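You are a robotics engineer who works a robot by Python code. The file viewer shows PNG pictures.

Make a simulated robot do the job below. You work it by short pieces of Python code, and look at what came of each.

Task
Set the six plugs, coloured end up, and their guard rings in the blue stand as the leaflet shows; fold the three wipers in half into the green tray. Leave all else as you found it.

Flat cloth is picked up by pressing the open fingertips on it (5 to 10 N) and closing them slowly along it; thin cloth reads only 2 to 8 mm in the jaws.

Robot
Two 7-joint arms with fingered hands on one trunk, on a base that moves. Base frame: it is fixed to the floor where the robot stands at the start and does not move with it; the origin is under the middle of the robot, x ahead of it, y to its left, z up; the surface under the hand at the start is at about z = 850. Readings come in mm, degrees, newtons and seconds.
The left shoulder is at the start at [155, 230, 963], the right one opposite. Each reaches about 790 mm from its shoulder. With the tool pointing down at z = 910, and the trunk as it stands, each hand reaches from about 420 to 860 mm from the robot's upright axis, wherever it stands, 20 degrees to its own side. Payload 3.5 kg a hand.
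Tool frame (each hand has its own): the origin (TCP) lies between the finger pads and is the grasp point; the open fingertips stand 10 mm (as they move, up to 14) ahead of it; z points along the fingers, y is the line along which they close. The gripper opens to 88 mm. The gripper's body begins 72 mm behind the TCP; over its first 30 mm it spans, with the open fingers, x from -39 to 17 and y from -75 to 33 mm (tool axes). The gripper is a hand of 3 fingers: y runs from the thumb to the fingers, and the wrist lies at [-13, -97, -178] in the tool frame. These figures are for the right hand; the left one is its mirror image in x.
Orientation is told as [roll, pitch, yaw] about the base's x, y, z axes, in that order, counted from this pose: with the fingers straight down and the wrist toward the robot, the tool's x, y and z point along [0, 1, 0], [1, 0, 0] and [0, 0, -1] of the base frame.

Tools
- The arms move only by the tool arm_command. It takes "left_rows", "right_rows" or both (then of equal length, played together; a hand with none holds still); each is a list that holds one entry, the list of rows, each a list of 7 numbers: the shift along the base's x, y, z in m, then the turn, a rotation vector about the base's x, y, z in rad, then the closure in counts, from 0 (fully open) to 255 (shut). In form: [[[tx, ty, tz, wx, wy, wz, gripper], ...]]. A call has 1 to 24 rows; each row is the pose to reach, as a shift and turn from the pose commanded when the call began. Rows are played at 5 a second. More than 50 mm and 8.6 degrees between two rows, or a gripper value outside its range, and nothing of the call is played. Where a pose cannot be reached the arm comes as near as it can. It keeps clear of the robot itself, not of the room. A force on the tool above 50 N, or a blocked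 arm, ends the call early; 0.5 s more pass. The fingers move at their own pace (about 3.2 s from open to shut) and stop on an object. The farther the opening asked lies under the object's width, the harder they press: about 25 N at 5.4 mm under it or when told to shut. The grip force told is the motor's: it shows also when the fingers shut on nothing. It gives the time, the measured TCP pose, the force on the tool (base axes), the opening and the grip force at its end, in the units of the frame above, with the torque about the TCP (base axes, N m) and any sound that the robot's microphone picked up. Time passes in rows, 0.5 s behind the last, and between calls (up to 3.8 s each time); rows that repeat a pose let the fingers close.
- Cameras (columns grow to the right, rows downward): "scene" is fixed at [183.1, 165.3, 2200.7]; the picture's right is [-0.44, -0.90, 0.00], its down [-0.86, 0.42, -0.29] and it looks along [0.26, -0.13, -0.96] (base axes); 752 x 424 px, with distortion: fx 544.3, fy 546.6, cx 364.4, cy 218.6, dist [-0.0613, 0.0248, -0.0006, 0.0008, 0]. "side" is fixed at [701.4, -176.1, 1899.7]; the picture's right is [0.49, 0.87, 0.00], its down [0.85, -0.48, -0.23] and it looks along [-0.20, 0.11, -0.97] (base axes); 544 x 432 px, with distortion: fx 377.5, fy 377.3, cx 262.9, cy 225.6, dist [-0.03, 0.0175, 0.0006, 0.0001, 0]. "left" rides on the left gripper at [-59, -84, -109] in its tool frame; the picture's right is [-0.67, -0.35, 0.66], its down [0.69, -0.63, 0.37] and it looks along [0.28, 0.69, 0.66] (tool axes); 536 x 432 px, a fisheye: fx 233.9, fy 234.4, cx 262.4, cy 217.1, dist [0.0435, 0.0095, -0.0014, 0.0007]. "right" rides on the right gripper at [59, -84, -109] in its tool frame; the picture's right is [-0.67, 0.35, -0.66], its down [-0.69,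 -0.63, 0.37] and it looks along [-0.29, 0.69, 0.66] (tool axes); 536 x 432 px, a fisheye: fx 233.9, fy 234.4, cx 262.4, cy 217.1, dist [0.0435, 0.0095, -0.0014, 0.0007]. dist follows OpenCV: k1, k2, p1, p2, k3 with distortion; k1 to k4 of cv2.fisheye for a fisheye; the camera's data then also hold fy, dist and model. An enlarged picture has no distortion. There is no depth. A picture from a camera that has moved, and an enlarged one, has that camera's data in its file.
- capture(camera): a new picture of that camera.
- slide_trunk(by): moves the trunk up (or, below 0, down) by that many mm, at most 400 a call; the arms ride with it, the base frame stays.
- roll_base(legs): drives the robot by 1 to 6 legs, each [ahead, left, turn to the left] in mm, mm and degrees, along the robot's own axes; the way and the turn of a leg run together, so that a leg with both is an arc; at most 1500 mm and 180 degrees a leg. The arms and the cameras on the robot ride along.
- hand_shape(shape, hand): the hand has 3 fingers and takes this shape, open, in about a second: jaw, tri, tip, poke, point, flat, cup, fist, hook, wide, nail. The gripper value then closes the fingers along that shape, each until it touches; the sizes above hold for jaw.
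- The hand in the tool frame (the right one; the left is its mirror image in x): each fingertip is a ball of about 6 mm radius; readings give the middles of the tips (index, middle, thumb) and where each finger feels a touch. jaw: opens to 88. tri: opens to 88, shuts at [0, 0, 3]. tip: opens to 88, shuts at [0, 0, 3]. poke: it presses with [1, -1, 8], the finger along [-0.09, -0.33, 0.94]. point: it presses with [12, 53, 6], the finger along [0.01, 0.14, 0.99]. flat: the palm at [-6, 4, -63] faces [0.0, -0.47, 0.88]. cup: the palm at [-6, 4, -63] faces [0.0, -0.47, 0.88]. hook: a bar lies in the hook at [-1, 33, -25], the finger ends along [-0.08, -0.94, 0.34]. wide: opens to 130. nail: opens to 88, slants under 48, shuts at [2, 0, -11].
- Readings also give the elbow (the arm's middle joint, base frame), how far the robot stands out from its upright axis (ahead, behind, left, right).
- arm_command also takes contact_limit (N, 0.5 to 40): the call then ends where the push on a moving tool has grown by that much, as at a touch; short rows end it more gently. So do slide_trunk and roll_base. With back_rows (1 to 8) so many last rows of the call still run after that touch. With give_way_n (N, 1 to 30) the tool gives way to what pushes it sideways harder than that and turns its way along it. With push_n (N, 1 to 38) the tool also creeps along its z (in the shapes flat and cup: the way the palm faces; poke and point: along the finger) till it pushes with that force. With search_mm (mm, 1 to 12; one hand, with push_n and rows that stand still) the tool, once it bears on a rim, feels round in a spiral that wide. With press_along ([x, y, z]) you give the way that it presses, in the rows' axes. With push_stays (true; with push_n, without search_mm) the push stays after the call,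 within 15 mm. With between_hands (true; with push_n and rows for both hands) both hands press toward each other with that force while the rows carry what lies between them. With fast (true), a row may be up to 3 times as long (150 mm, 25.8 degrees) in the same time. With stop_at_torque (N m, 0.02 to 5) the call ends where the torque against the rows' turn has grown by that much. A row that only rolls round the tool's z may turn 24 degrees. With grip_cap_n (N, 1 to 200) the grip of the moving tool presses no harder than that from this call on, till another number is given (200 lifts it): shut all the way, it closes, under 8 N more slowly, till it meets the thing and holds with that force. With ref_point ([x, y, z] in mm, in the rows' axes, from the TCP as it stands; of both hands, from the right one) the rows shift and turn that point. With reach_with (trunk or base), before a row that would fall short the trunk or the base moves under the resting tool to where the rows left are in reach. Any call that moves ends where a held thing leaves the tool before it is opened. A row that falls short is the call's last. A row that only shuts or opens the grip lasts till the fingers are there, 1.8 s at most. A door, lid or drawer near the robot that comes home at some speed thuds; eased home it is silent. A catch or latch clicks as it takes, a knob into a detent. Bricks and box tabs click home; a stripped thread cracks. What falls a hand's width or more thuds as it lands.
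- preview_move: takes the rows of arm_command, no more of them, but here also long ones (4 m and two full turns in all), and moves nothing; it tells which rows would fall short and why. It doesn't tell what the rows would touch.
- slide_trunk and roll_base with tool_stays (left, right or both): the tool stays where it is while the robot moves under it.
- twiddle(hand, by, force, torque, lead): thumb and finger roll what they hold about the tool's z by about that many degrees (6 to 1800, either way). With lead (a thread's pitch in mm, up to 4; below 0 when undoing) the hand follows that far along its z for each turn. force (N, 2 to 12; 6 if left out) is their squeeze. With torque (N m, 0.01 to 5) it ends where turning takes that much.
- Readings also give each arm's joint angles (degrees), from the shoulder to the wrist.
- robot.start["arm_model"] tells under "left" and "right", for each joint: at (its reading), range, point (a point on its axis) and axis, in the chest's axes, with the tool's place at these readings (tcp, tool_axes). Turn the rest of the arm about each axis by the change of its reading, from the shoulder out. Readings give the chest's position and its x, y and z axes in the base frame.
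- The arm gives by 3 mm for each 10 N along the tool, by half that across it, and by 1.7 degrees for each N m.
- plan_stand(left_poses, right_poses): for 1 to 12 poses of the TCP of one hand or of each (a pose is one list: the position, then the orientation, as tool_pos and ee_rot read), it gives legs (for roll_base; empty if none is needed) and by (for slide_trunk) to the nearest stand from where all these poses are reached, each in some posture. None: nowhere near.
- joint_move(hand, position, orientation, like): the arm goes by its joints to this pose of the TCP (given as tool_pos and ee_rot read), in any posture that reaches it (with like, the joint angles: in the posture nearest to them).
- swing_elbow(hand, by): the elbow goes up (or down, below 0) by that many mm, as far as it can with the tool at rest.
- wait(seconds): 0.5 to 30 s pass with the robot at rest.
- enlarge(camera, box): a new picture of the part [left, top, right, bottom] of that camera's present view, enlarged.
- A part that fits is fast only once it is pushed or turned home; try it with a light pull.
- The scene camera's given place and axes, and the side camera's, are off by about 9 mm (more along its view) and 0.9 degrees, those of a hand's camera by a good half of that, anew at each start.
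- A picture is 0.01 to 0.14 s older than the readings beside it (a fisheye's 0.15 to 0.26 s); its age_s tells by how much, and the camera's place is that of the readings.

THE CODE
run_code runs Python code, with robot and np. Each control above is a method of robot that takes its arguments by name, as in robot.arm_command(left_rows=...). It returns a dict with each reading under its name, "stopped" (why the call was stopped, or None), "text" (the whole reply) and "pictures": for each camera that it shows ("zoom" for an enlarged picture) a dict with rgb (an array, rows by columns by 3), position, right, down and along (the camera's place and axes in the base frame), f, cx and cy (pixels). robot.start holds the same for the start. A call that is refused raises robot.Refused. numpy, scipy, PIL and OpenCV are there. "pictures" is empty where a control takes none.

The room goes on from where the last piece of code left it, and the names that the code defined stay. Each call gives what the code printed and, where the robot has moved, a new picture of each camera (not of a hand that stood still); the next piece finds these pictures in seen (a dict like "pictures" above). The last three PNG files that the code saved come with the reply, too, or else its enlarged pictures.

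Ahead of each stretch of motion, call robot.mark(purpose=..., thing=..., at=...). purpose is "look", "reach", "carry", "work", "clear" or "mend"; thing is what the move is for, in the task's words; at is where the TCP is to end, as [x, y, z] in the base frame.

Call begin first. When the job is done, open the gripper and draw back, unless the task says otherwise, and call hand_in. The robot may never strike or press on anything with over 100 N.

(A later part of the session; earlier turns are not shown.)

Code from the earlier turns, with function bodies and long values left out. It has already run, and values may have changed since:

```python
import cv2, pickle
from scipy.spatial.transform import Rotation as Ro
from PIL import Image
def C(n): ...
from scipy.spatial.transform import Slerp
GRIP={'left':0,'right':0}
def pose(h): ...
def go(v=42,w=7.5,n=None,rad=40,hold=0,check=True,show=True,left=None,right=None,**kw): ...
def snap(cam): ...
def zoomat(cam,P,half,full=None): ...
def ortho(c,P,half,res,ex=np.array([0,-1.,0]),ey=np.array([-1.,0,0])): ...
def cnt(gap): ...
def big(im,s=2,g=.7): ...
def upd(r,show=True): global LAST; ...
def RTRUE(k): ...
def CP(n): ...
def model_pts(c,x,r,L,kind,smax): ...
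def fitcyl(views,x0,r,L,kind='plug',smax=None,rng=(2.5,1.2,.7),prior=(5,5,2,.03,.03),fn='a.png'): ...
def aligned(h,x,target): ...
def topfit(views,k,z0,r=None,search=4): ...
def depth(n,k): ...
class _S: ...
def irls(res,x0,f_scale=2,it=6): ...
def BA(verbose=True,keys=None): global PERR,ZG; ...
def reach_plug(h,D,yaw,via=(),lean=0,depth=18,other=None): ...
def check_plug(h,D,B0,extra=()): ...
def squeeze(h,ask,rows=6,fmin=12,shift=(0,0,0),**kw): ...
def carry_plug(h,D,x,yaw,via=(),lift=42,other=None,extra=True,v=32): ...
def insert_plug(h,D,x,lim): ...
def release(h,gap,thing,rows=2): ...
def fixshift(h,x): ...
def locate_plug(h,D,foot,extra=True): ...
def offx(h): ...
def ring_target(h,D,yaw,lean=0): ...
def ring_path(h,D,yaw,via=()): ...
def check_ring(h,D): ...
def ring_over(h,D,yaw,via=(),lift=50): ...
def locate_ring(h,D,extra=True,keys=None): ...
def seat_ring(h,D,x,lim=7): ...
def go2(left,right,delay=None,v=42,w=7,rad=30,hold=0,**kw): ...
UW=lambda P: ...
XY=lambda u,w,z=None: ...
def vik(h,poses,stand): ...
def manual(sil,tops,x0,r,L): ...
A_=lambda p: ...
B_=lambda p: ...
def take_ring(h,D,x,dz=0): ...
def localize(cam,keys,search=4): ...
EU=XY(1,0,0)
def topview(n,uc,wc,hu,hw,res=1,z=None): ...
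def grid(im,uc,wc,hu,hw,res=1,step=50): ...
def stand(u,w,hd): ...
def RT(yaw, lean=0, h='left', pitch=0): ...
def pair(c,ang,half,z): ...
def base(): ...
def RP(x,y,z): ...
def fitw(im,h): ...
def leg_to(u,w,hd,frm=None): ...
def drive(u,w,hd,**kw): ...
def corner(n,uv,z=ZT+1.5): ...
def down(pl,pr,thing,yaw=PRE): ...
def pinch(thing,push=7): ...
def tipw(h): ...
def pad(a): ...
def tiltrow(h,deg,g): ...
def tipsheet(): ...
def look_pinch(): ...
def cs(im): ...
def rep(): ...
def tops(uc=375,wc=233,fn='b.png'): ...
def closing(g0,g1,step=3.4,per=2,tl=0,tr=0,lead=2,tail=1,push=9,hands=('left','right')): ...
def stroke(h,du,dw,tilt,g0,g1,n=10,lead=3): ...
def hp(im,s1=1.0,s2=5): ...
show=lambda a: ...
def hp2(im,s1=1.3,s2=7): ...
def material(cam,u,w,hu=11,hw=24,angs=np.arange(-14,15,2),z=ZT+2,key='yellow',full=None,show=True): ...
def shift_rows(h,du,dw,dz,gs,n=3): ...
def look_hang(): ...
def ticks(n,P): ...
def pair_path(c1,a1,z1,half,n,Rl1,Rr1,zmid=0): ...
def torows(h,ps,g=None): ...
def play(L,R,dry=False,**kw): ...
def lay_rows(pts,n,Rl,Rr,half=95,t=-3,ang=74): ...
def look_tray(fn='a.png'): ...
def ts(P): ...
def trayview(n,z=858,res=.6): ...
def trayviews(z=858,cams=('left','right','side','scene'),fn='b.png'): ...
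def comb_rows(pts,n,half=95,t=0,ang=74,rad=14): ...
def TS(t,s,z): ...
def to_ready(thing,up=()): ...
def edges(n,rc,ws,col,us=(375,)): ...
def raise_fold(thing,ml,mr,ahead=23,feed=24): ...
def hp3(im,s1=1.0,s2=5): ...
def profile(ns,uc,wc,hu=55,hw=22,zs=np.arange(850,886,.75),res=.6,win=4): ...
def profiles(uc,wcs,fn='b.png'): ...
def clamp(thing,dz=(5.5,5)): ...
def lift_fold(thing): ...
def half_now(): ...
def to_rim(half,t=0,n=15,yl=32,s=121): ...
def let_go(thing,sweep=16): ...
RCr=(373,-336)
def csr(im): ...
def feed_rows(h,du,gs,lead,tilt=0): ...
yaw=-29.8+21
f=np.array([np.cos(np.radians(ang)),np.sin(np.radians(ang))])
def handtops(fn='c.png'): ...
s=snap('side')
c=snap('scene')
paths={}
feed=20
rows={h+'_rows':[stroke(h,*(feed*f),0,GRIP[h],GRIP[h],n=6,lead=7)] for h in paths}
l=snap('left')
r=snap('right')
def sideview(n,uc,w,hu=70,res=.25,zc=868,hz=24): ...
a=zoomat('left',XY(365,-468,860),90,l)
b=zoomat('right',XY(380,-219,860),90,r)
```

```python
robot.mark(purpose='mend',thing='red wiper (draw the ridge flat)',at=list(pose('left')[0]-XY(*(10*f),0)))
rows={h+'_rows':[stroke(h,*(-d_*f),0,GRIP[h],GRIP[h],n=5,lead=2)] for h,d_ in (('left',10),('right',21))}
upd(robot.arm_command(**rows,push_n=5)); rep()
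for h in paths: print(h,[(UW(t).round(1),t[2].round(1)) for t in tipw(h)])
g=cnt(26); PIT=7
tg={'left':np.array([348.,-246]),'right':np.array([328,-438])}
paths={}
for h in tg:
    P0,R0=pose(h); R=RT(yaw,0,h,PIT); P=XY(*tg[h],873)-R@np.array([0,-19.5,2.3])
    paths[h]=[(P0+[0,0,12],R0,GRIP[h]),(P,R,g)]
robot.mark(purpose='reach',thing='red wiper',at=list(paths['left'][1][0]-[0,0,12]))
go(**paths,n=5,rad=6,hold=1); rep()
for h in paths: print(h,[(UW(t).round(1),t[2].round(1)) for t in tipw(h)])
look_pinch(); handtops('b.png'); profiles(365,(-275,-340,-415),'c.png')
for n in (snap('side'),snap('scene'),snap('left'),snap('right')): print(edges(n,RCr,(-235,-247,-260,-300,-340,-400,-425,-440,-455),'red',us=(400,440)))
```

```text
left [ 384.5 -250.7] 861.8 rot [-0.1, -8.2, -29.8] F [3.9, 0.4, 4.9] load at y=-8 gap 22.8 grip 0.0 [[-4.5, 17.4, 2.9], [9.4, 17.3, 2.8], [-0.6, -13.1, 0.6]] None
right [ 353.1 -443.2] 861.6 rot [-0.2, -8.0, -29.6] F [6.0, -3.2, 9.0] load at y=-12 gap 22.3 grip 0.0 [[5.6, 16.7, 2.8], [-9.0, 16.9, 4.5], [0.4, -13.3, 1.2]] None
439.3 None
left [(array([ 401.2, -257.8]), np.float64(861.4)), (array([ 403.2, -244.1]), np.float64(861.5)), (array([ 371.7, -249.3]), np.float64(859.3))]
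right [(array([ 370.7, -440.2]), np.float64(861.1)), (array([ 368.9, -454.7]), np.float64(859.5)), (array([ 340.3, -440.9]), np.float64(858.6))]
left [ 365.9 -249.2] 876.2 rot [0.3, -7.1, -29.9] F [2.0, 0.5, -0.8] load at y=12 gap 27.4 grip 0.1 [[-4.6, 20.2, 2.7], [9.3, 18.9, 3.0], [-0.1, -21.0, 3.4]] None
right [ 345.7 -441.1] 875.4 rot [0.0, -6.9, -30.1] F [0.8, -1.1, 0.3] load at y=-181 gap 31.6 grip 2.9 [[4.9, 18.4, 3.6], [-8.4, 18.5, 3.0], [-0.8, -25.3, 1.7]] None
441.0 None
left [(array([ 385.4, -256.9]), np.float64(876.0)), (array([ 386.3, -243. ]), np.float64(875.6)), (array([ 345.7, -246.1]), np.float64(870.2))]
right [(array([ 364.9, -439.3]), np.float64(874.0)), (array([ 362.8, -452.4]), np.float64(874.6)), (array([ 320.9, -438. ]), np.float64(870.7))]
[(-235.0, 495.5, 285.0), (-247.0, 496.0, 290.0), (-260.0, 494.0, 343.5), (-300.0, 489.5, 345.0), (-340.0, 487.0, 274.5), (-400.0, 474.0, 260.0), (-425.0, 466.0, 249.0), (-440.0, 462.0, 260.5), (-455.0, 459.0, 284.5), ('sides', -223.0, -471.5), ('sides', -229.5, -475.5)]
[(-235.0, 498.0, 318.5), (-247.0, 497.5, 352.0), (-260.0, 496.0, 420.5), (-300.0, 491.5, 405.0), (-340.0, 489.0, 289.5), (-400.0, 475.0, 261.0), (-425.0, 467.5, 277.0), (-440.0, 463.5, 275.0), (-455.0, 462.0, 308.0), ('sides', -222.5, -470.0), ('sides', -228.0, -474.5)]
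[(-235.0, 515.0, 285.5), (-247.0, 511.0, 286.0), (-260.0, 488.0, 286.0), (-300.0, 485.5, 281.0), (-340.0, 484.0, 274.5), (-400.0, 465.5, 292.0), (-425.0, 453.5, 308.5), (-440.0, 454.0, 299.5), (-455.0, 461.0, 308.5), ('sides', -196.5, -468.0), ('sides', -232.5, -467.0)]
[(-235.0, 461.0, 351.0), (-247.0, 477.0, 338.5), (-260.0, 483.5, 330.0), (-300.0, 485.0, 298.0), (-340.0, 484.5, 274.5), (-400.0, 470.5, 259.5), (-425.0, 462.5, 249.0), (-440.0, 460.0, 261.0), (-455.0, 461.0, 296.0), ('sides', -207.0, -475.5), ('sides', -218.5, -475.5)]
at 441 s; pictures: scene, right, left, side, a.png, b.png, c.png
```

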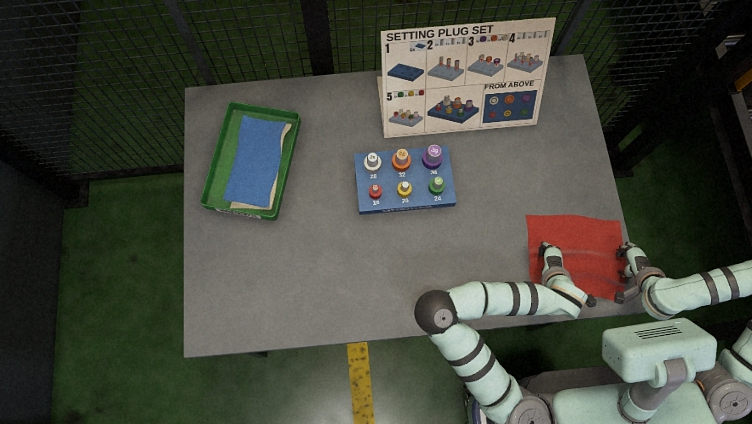

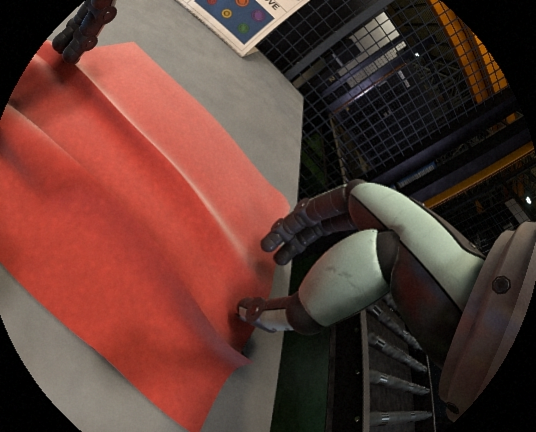

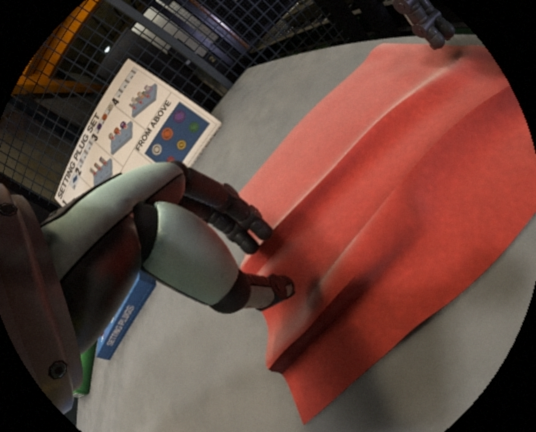

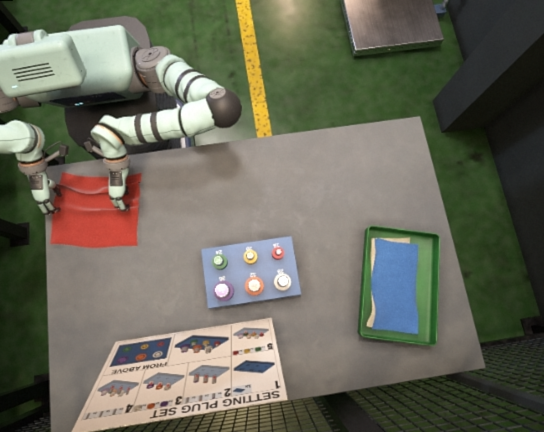

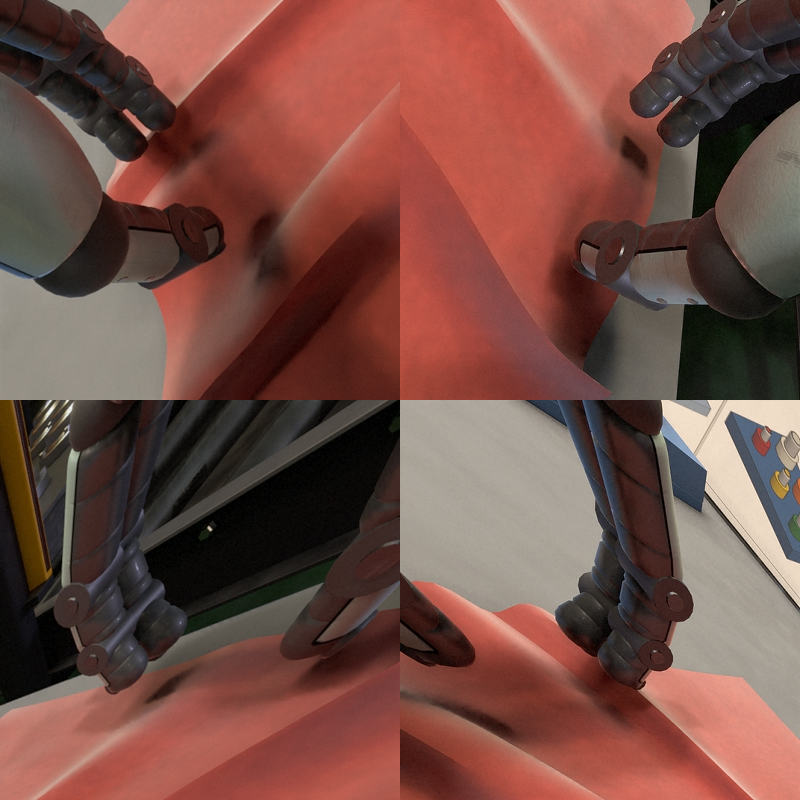

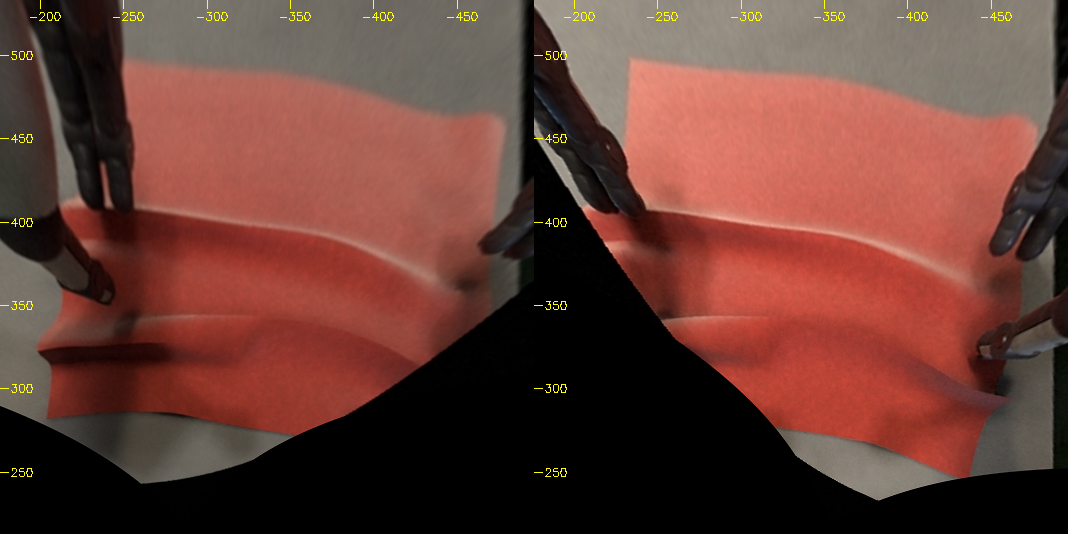

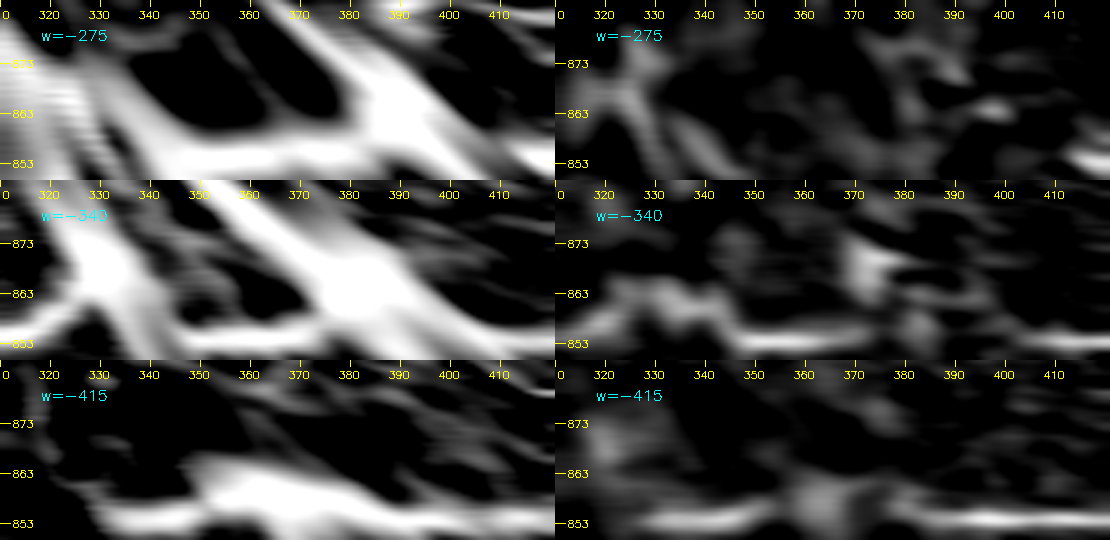

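```python
paths={}; fd={'left':20*np.array([np.cos(np.radians(-6)),np.sin(np.radians(-6))]),'right':20*np.array([np.cos(np.radians(-11)),np.sin(np.radians(-11))])}
for h,t in (('left',np.array([346.5,-247.])),('right',np.array([310.,-432]))):
    R=RT(yaw,0,h,7.3); P=XY(*t,861.0)-R@np.array([0,-20,2.4])
    paths[h]=[(np.array([*P[:2],873]),R),(P,R)]
robot.mark(purpose='reach',thing='red wiper',at=list(paths['left'][1][0]))
go(**paths,n=5,rad=5,hold=1); rep()
for h in paths: print(h,[(UW(t).round(1),t[2].round(1)) for t in tipw(h)])
look_pinch(); handtops('b.png'); profiles(360,(-275,-340,-405),'c.png')
for n in (snap('side'),snap('scene')): print(edges(n,RCr,(-235,-247,-260,-300,-340,-400,-425,-440,-455),'red',us=(400,440)))
```

```text
left [ 365. -250.] 865.8 rot [-0.3, -7.0, -29.8] F [0.1, 1.2, 0.0] load at y=61 gap 27.4 grip 0.2 [[-4.6, 20.2, 2.7], [9.3, 18.9, 3.0], [-0.1, -21.0, 3.4]] None
right [ 328.6 -435. ] 865.6 rot [0.0, -7.4, -29.6] F [0.3, -1.0, 1.3] load at y=-125 gap 27.5 grip 0.1 [[4.7, 19.4, 3.0], [-9.2, 19.7, 3.7], [-0.5, -20.9, 2.5]] None
442.5 None
left [(array([ 384.5, -257.7]), np.float64(865.6)), (array([ 385.4, -243.7]), np.float64(865.1)), (array([ 344.8, -247. ]), np.float64(859.9))]
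right [(array([ 348.8, -433.3]), np.float64(865.1)), (array([ 347.1, -447.1]), np.float64(864.5)), (array([ 308.4, -432.5]), np.float64(860.4))]
[(-235.0, 495.0, 285.5), (-247.0, 495.5, 302.5), (-260.0, 494.0, 233.0), (-300.0, 489.5, 281.5), (-340.0, 487.0, 274.5), (-400.0, 473.5, 259.5), (-425.0, 466.0, 249.0), (-440.0, 462.0, 260.5), (-455.0, 459.0, 302.0), ('sides', -223.0, -471.0), ('sides', -229.5, -475.5)]
[(-235.0, 498.0, 329.0), (-247.0, 497.5, 354.5), (-260.0, 496.0, 398.5), (-300.0, 491.5, 347.5), (-340.0, 489.0, 280.0), (-400.0, 475.0, 261.0), (-425.0, 467.5, 253.5), (-440.0, 464.0, 263.5), (-455.0, 462.0, 321.0), ('sides', -222.5, -470.0), ('sides', -228.0, -474.5)]
at 442 s; pictures: scene, right, left, side, a.png, b.png, c.png
```

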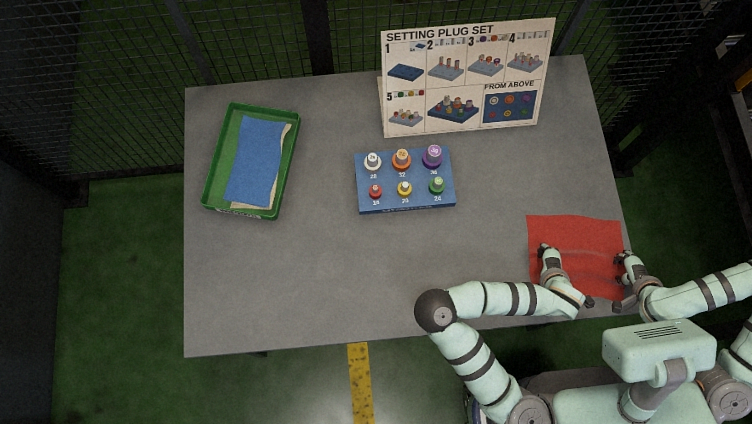

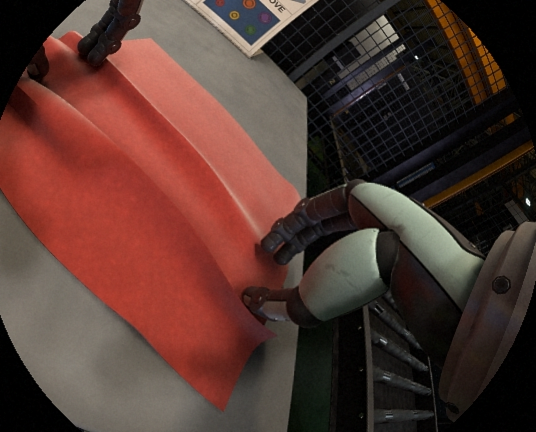

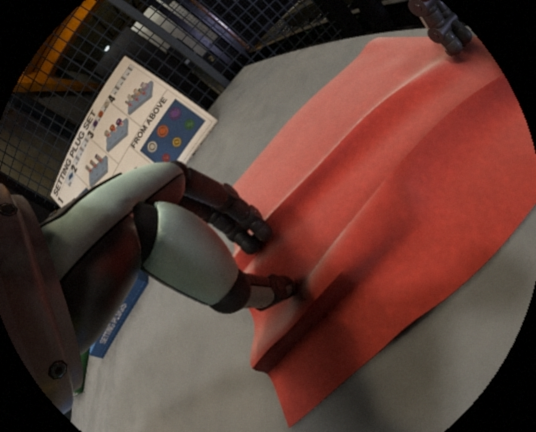

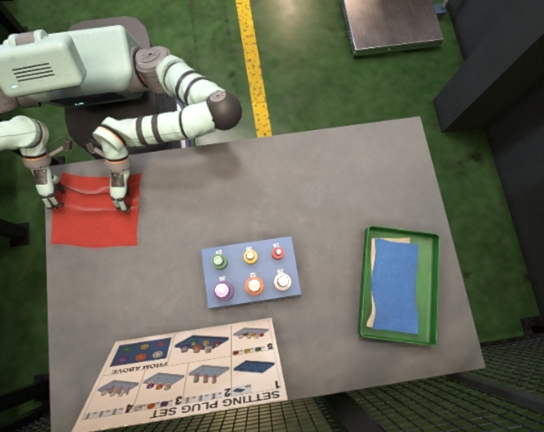

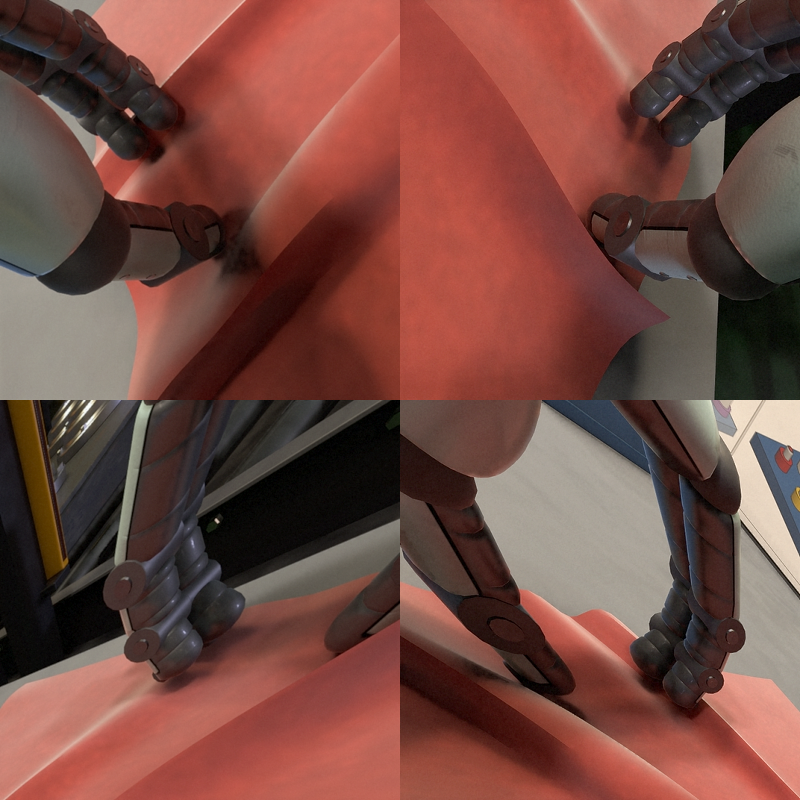

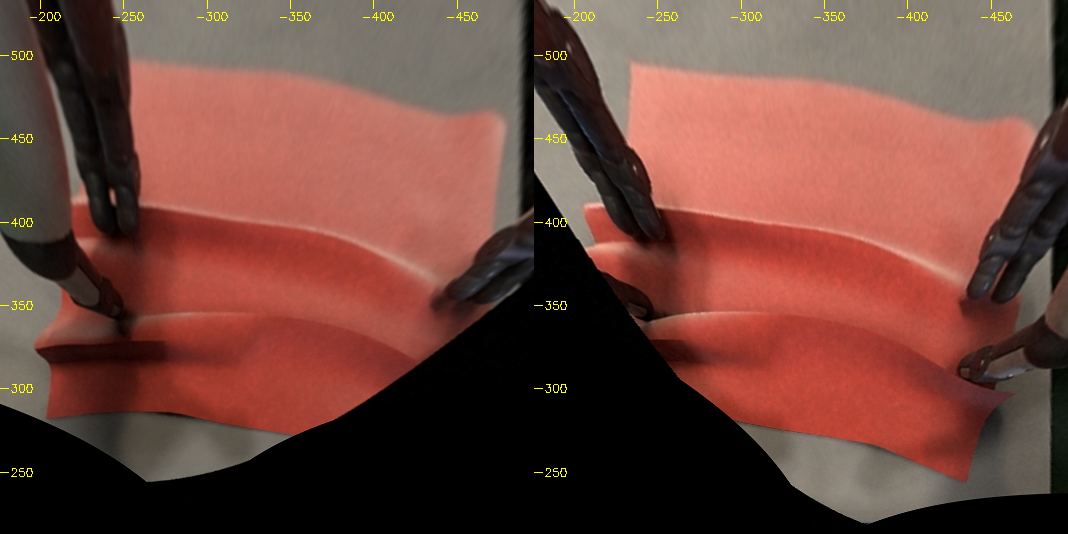

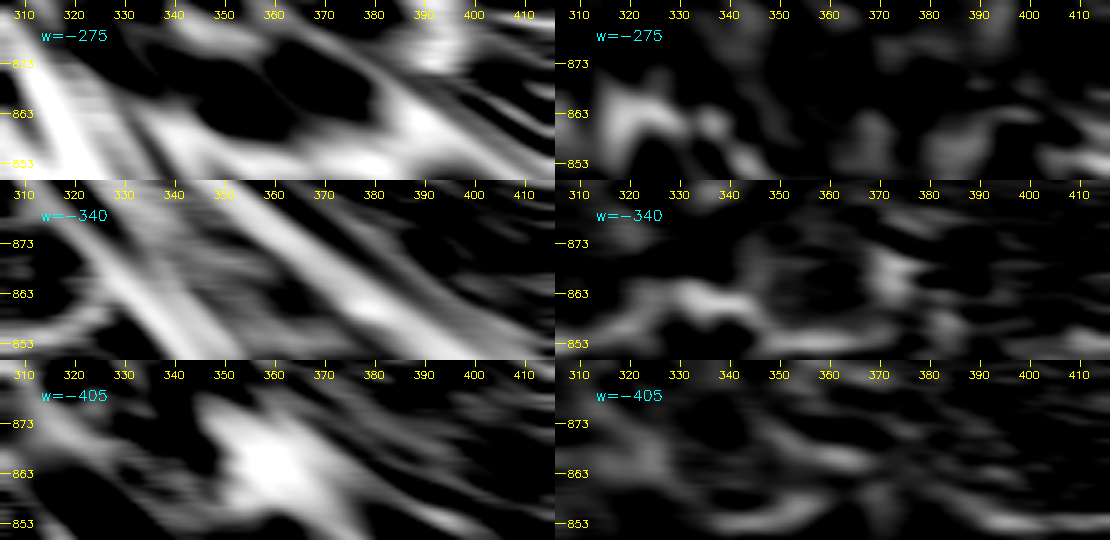

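```python
h='right'
robot.mark(purpose='work',thing='red wiper (raise the fold)',at=list(pose(h)[0]+XY(*fd[h],-3)))
upd(robot.arm_command(right_rows=[stroke(h,*(fd[h]*1.05),0,GRIP[h],GRIP[h],n=6,lead=6)],push_n=6.5)); rep()
print(h,[(UW(t).round(1),t[2].round(1)) for t in tipw(h)])
look_pinch(); handtops('b.png'); profiles(350,(-340,-385,-410),'c.png')
for n in (snap('side'),snap('scene')): print(edges(n,RCr,(-235,-247,-260,-300,-340,-400,-425,-440,-455),'red',us=(400,440)))
```

```text
left [ 365.1 -250.1] 865.8 rot [-0.3, -7.0, -29.8] F [0.4, 0.6, 0.3] load at y=-2 gap 27.4 grip 0.1 [[-4.6, 20.2, 2.7], [9.3, 18.9, 3.0], [-0.1, -21.0, 3.4]] None
right [ 349.2 -438.2] 863.2 rot [0.0, -7.1, -29.5] F [-1.0, 1.0, 0.7] load at y=120 gap 26.9 grip 0.2 [[4.7, 19.4, 3.0], [-9.2, 19.7, 3.7], [-0.4, -18.7, 1.9]] None
445.2 None
right [(array([ 369.3, -436.4]), np.float64(862.6)), (array([ 367.7, -450.2]), np.float64(862.0)), (array([ 331.1, -435.8]), np.float64(859.0))]
[(-235.0, 495.5, 285.5), (-247.0, 496.0, 301.0), (-260.0, 494.0, 233.0), (-300.0, 490.0, 282.0), (-340.0, 487.0, 274.0), (-400.0, 474.0, 260.0), (-425.0, 466.0, 248.5), (-440.0, 462.0, 257.5), (-455.0, 459.0, 322.5), ('sides', -223.0, -471.5), ('sides', -229.5, -475.5)]
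[(-235.0, 498.5, 328.5), (-247.0, 497.5, 354.0), (-260.0, 496.0, 420.5), (-300.0, 491.5, 348.5), (-340.0, 489.0, 280.0), (-400.0, 475.0, 261.0), (-425.0, 467.5, 277.0), (-440.0, 463.5, 279.5), (-455.0, 461.5, 309.5), ('sides', -222.0, -471.0), ('sides', -228.0, -474.5)]
at 446 s; pictures: scene, right, side, a.png, b.png, c.png
```

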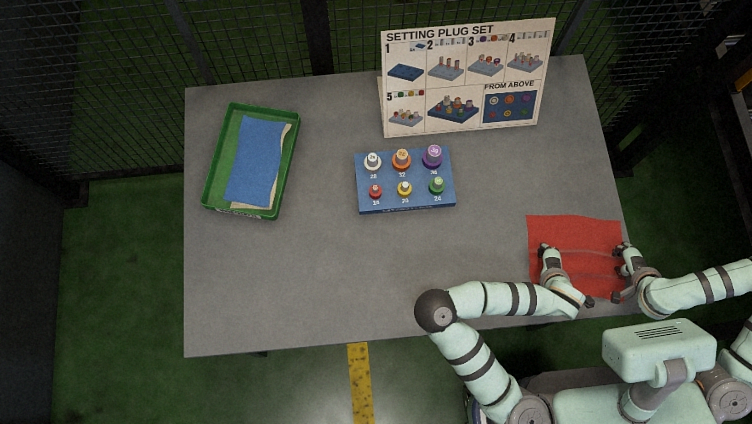

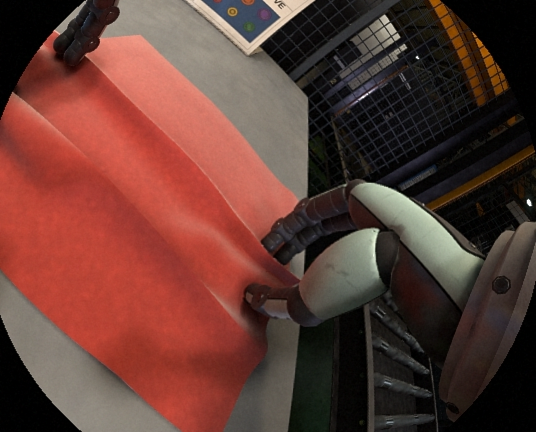

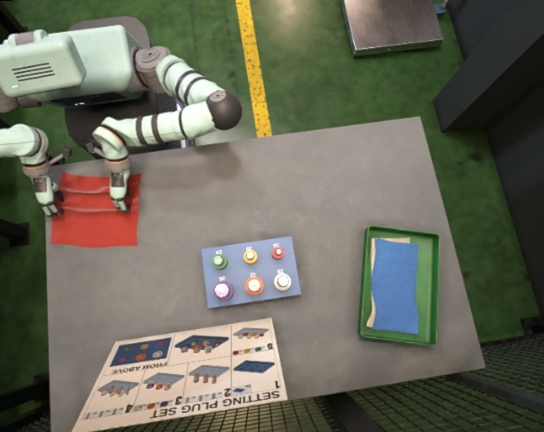

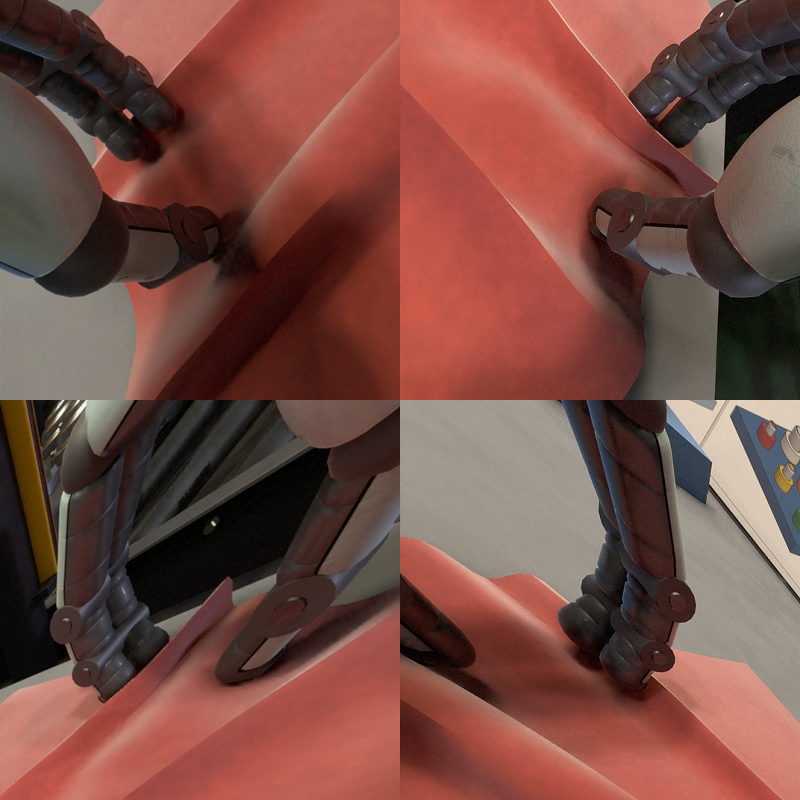

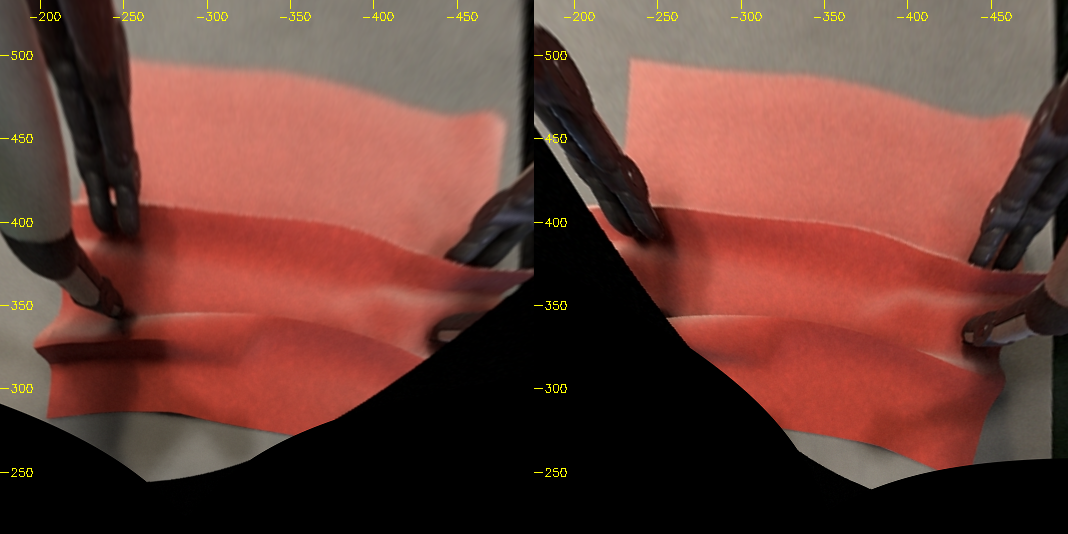

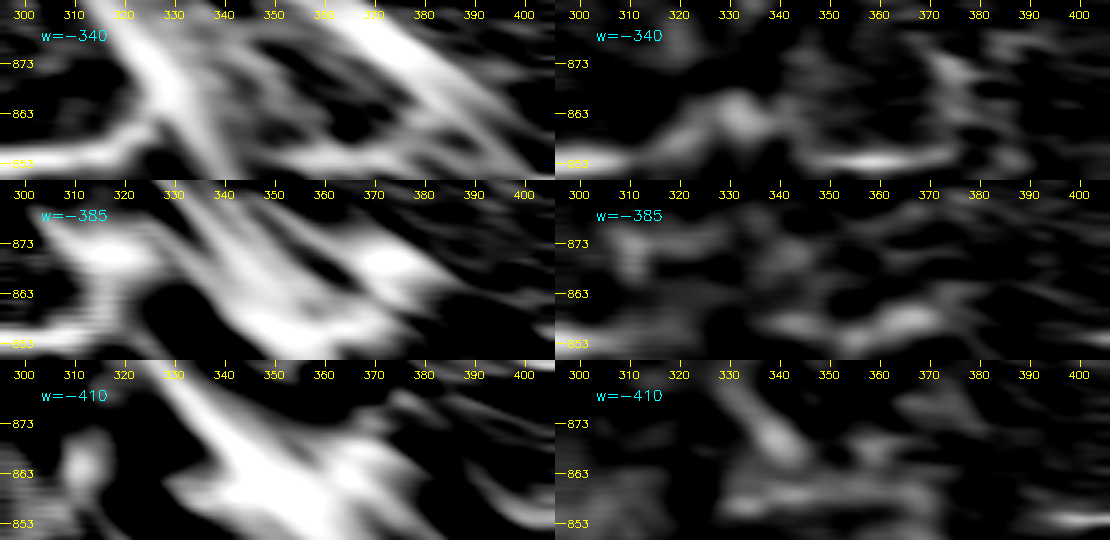

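```python
paths={}
for h,t,gap,pit,up in (('left',np.array([346.5,-247.]),48,4.6,15),('right',np.array([323.,-434.5]),35,5.8,9)):
    P0,R0=pose(h); R=RT(yaw,0,h,pit); P=XY(*t,860.3)-R@np.array([0,-(gap/2+6.8),2.0])
    paths[h]=[(P0+[0,0,up],R0,GRIP[h]),(np.array([*P[:2],P0[2]+up]),R,cnt(gap))]
robot.mark(purpose='reach',thing='red wiper',at=list(paths['left'][1][0]-[0,0,15]))
rows={}
for h,t,gap,pit,up in (('left',np.array([346.5,-247.]),48,4.6,15),('right',np.array([323.,-434.5]),35,5.8,9)):
    P0,R0=pose(h); R=RT(yaw,0,h,pit); P=XY(*t,860.3)-R@np.array([0,-(gap/2+6.8),2.0]); sl=Slerp([0,1],Ro.from_matrix([R0,R])); seq=[]
    for e,z,ge in ((0,P0[2]+up*.45,0),(.05,P0[2]+up*.9,0),(.25,P0[2]+up,.4),(.55,P0[2]+up,.8),(.8,P0[2]+up,1),(.95,P0[2]+up,1),(1,P0[2]+up*.85,1),(1,P[2]+up*.45,1),(1,P[2]+1.5,1),(1,P[2],1)):
        seq.append((np.array([*(P0+(P-P0)*e)[:2],z]),sl(e).as_matrix(),GRIP[h]+(cnt(gap)-GRIP[h])*ge))
    paths[h]=seq
play(paths['left'],paths['right']); rep()
for h in paths: print(h,[(UW(t).round(1),t[2].round(1)) for t in tipw(h)])
look_pinch(); handtops('b.png'); profiles(360,(-275,-340,-405),'c.png')
```

```text
left [ 376.3 -251.8] 864.7 rot [-0.1, -4.4, -29.9] F [-1.6, 1.5, 0.9] load at y=27 gap 49.0 grip 0.0 [[-4.7, 30.3, 3.2], [9.1, 30.0, 2.7], [0.1, -31.1, 2.5]] None
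right [ 347.8 -438.6] 863.9 rot [-0.1, -6.3, -29.6] F [1.9, 0.6, 0.9] load at y=-106 gap 36.4 grip 0.0 [[4.6, 23.9, 3.8], [-9.4, 23.3, 2.4], [-0.9, -24.1, 2.4]] None
447.9 None
left [(array([ 405.7, -261.1]), np.float64(863.8)), (array([ 407.5, -247.4]), np.float64(864.3)), (array([ 345.9, -246.9]), np.float64(859.8))]
right [(array([ 372.4, -437.7]), np.float64(862.7)), (array([ 369.6, -451.4]), np.float64(864.1)), (array([ 324.2, -436. ]), np.float64(858.9))]
at 448 s; pictures: scene, right, left, side, a.png, b.png, c.png
```

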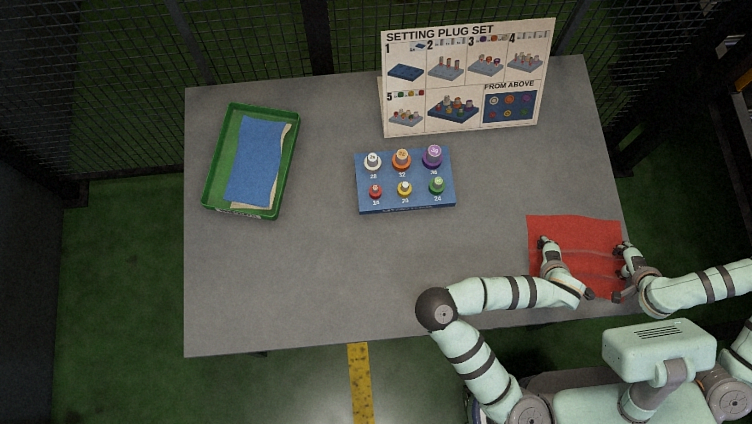

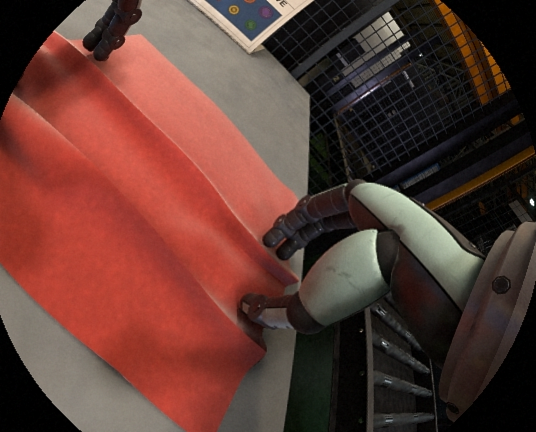

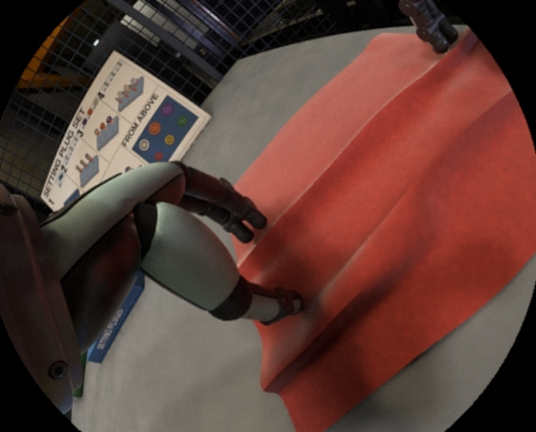

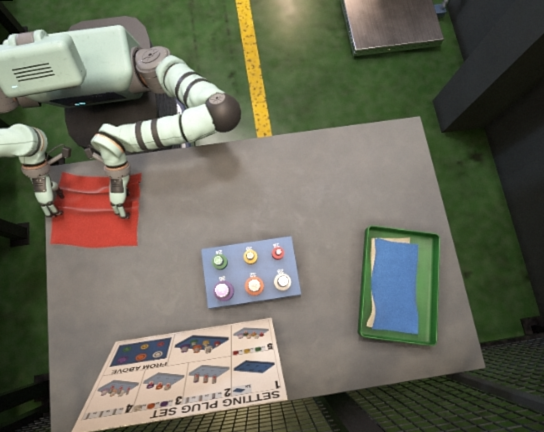

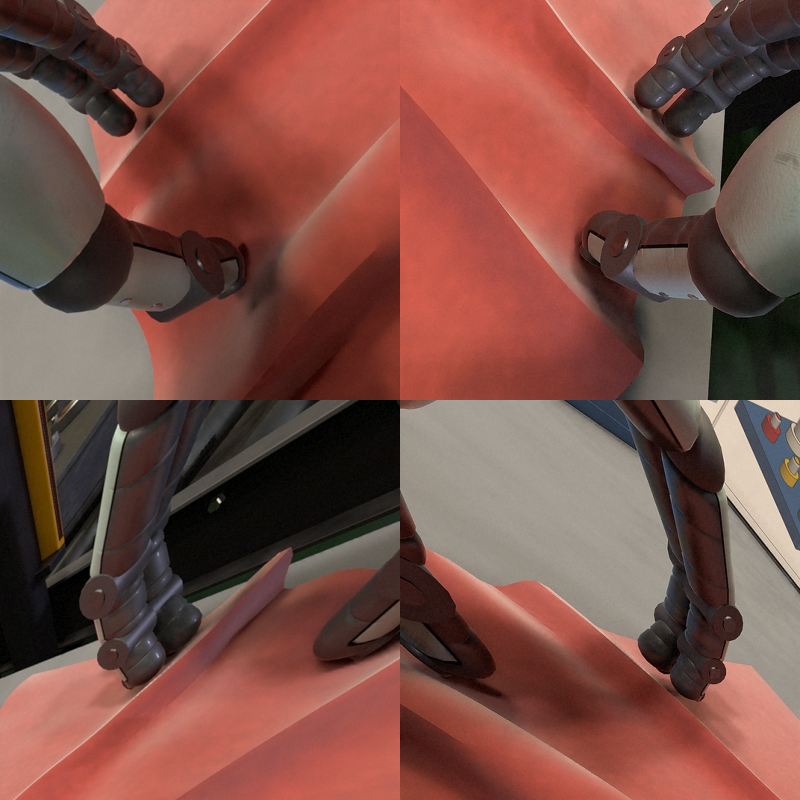

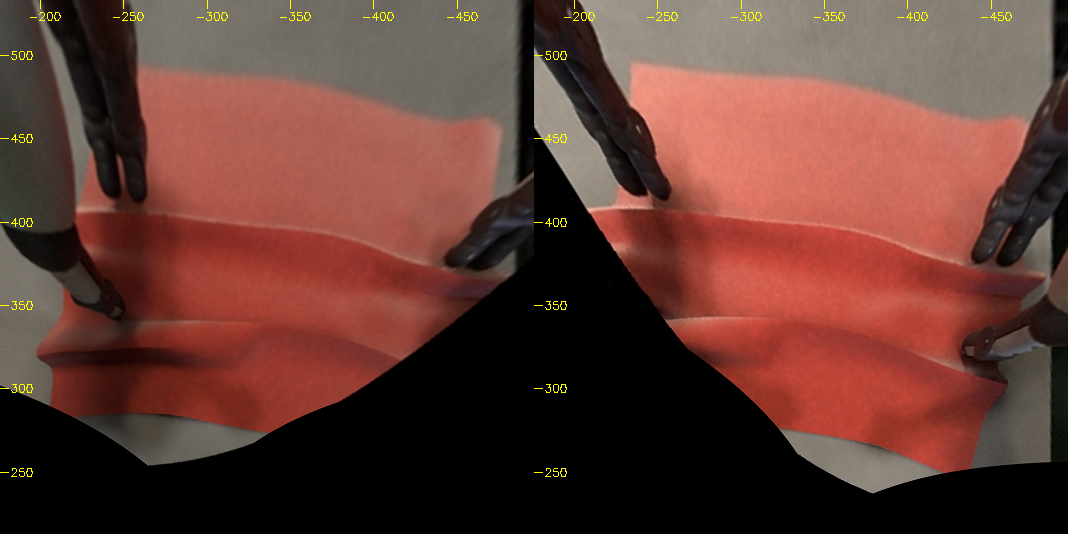

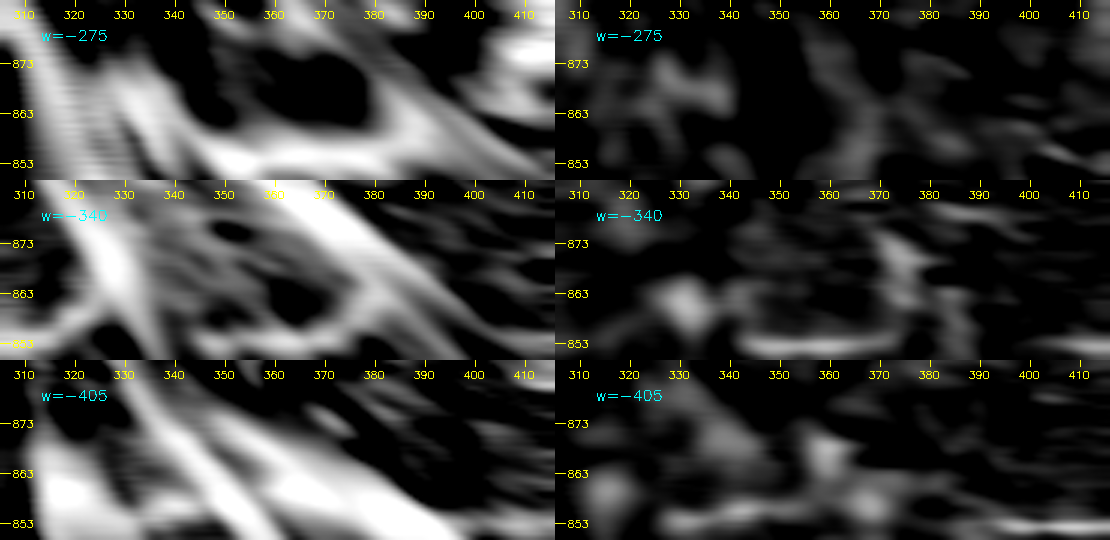

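```python
robot.mark(purpose='work',thing='red wiper (pinch up the fold)',at=list(pose('left')[0]+XY(12,-1,-3)))
rows={}
for h,g1,du,z0,z1 in (('left',20,12,-2.2,-3.2),('right',14,7,-1.3,-2.4)):
    a=np.radians(yaw); g0=GRIP[h]; rr=[[0,0,z0/1000,0,0,0,int(round(g0))]]*3; n=16
    steps=int(round((cnt(g1)-g0)/10))
    for i in range(1,n+1):
        e=i/n; k=np.ceil(e*steps)/steps; ee=max(0,e-.02)
        rr.append([*map(float,XY(du*ee*np.cos(a),du*ee*np.sin(a),z0+(z1-z0)*e)/1000),0,0,0,int(round(g0+(cnt(g1)-g0)*k))])
    rows[h+'_rows']=[rr+[rr[-1]]]
upd(robot.arm_command(**rows,grip_cap_n=8)); rep()
for h in paths: GRIP[h]=rows[h+'_rows'][0][-1][6]
print(LAST['text'][:300])
for h in paths: print(h,[(UW(t).round(1),t[2].round(1)) for t in tipw(h)])
look_pinch(); handtops('b.png'); profiles(365,(-275,-340,-405),'c.png')
```

```text
left [ 388.5 -253.7] 862.0 rot [-0.1, -4.4, -29.8] F [0.5, 1.9, 1.8] load at y=127 gap 21.4 grip 0.0 [[-5.4, 16.7, 2.9], [9.4, 17.1, 3.3], [0.0, -14.9, 1.8]] None
right [ 354.5 -440. ] 861.8 rot [-0.1, -6.2, -30.1] F [0.0, 0.1, 2.1] load at y=52 gap 14.3 grip 0.1 [[5.2, 11.7, 3.2], [-9.3, 14.0, 3.5], [0.1, -11.7, 1.8]] None
453.5 stopped in row 20 (right hand): the held thing left the tool; the commanded pose is now the measured one
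time: 453.5
left_tool_pos: [271.7, -376.1, 862.0]
left_ee_rot: [-0.1, -4.4, -29.8]
left_force: [0.5, 1.9, 1.8]
left_torque: [-0.32, -0.08, -0.04]
left_finger_gap: 21.4
left_finger_force: 0.0
left_shape: jaw
left_fingertips: [[-5.4, 16.7, 2.9], [9.4, 17.1, 3.3], [0.0, -14.9, 1.8]]
left_joint angles: 
left [(array([ 404.3, -261.7]), np.float64(860.4)), (array([ 407. , -247.1]), np.float64(860.0)), (array([ 373.9, -251.5]), np.float64(859.1))]
right [(array([ 367.2, -436.7]), np.float64(859.9)), (array([ 367.2, -451.4]), np.float64(859.8)), (array([ 343.3, -438.1]), np.float64(858.7))]
at 454 s; pictures: scene, right, left, side, a.png, b.png, c.png
```

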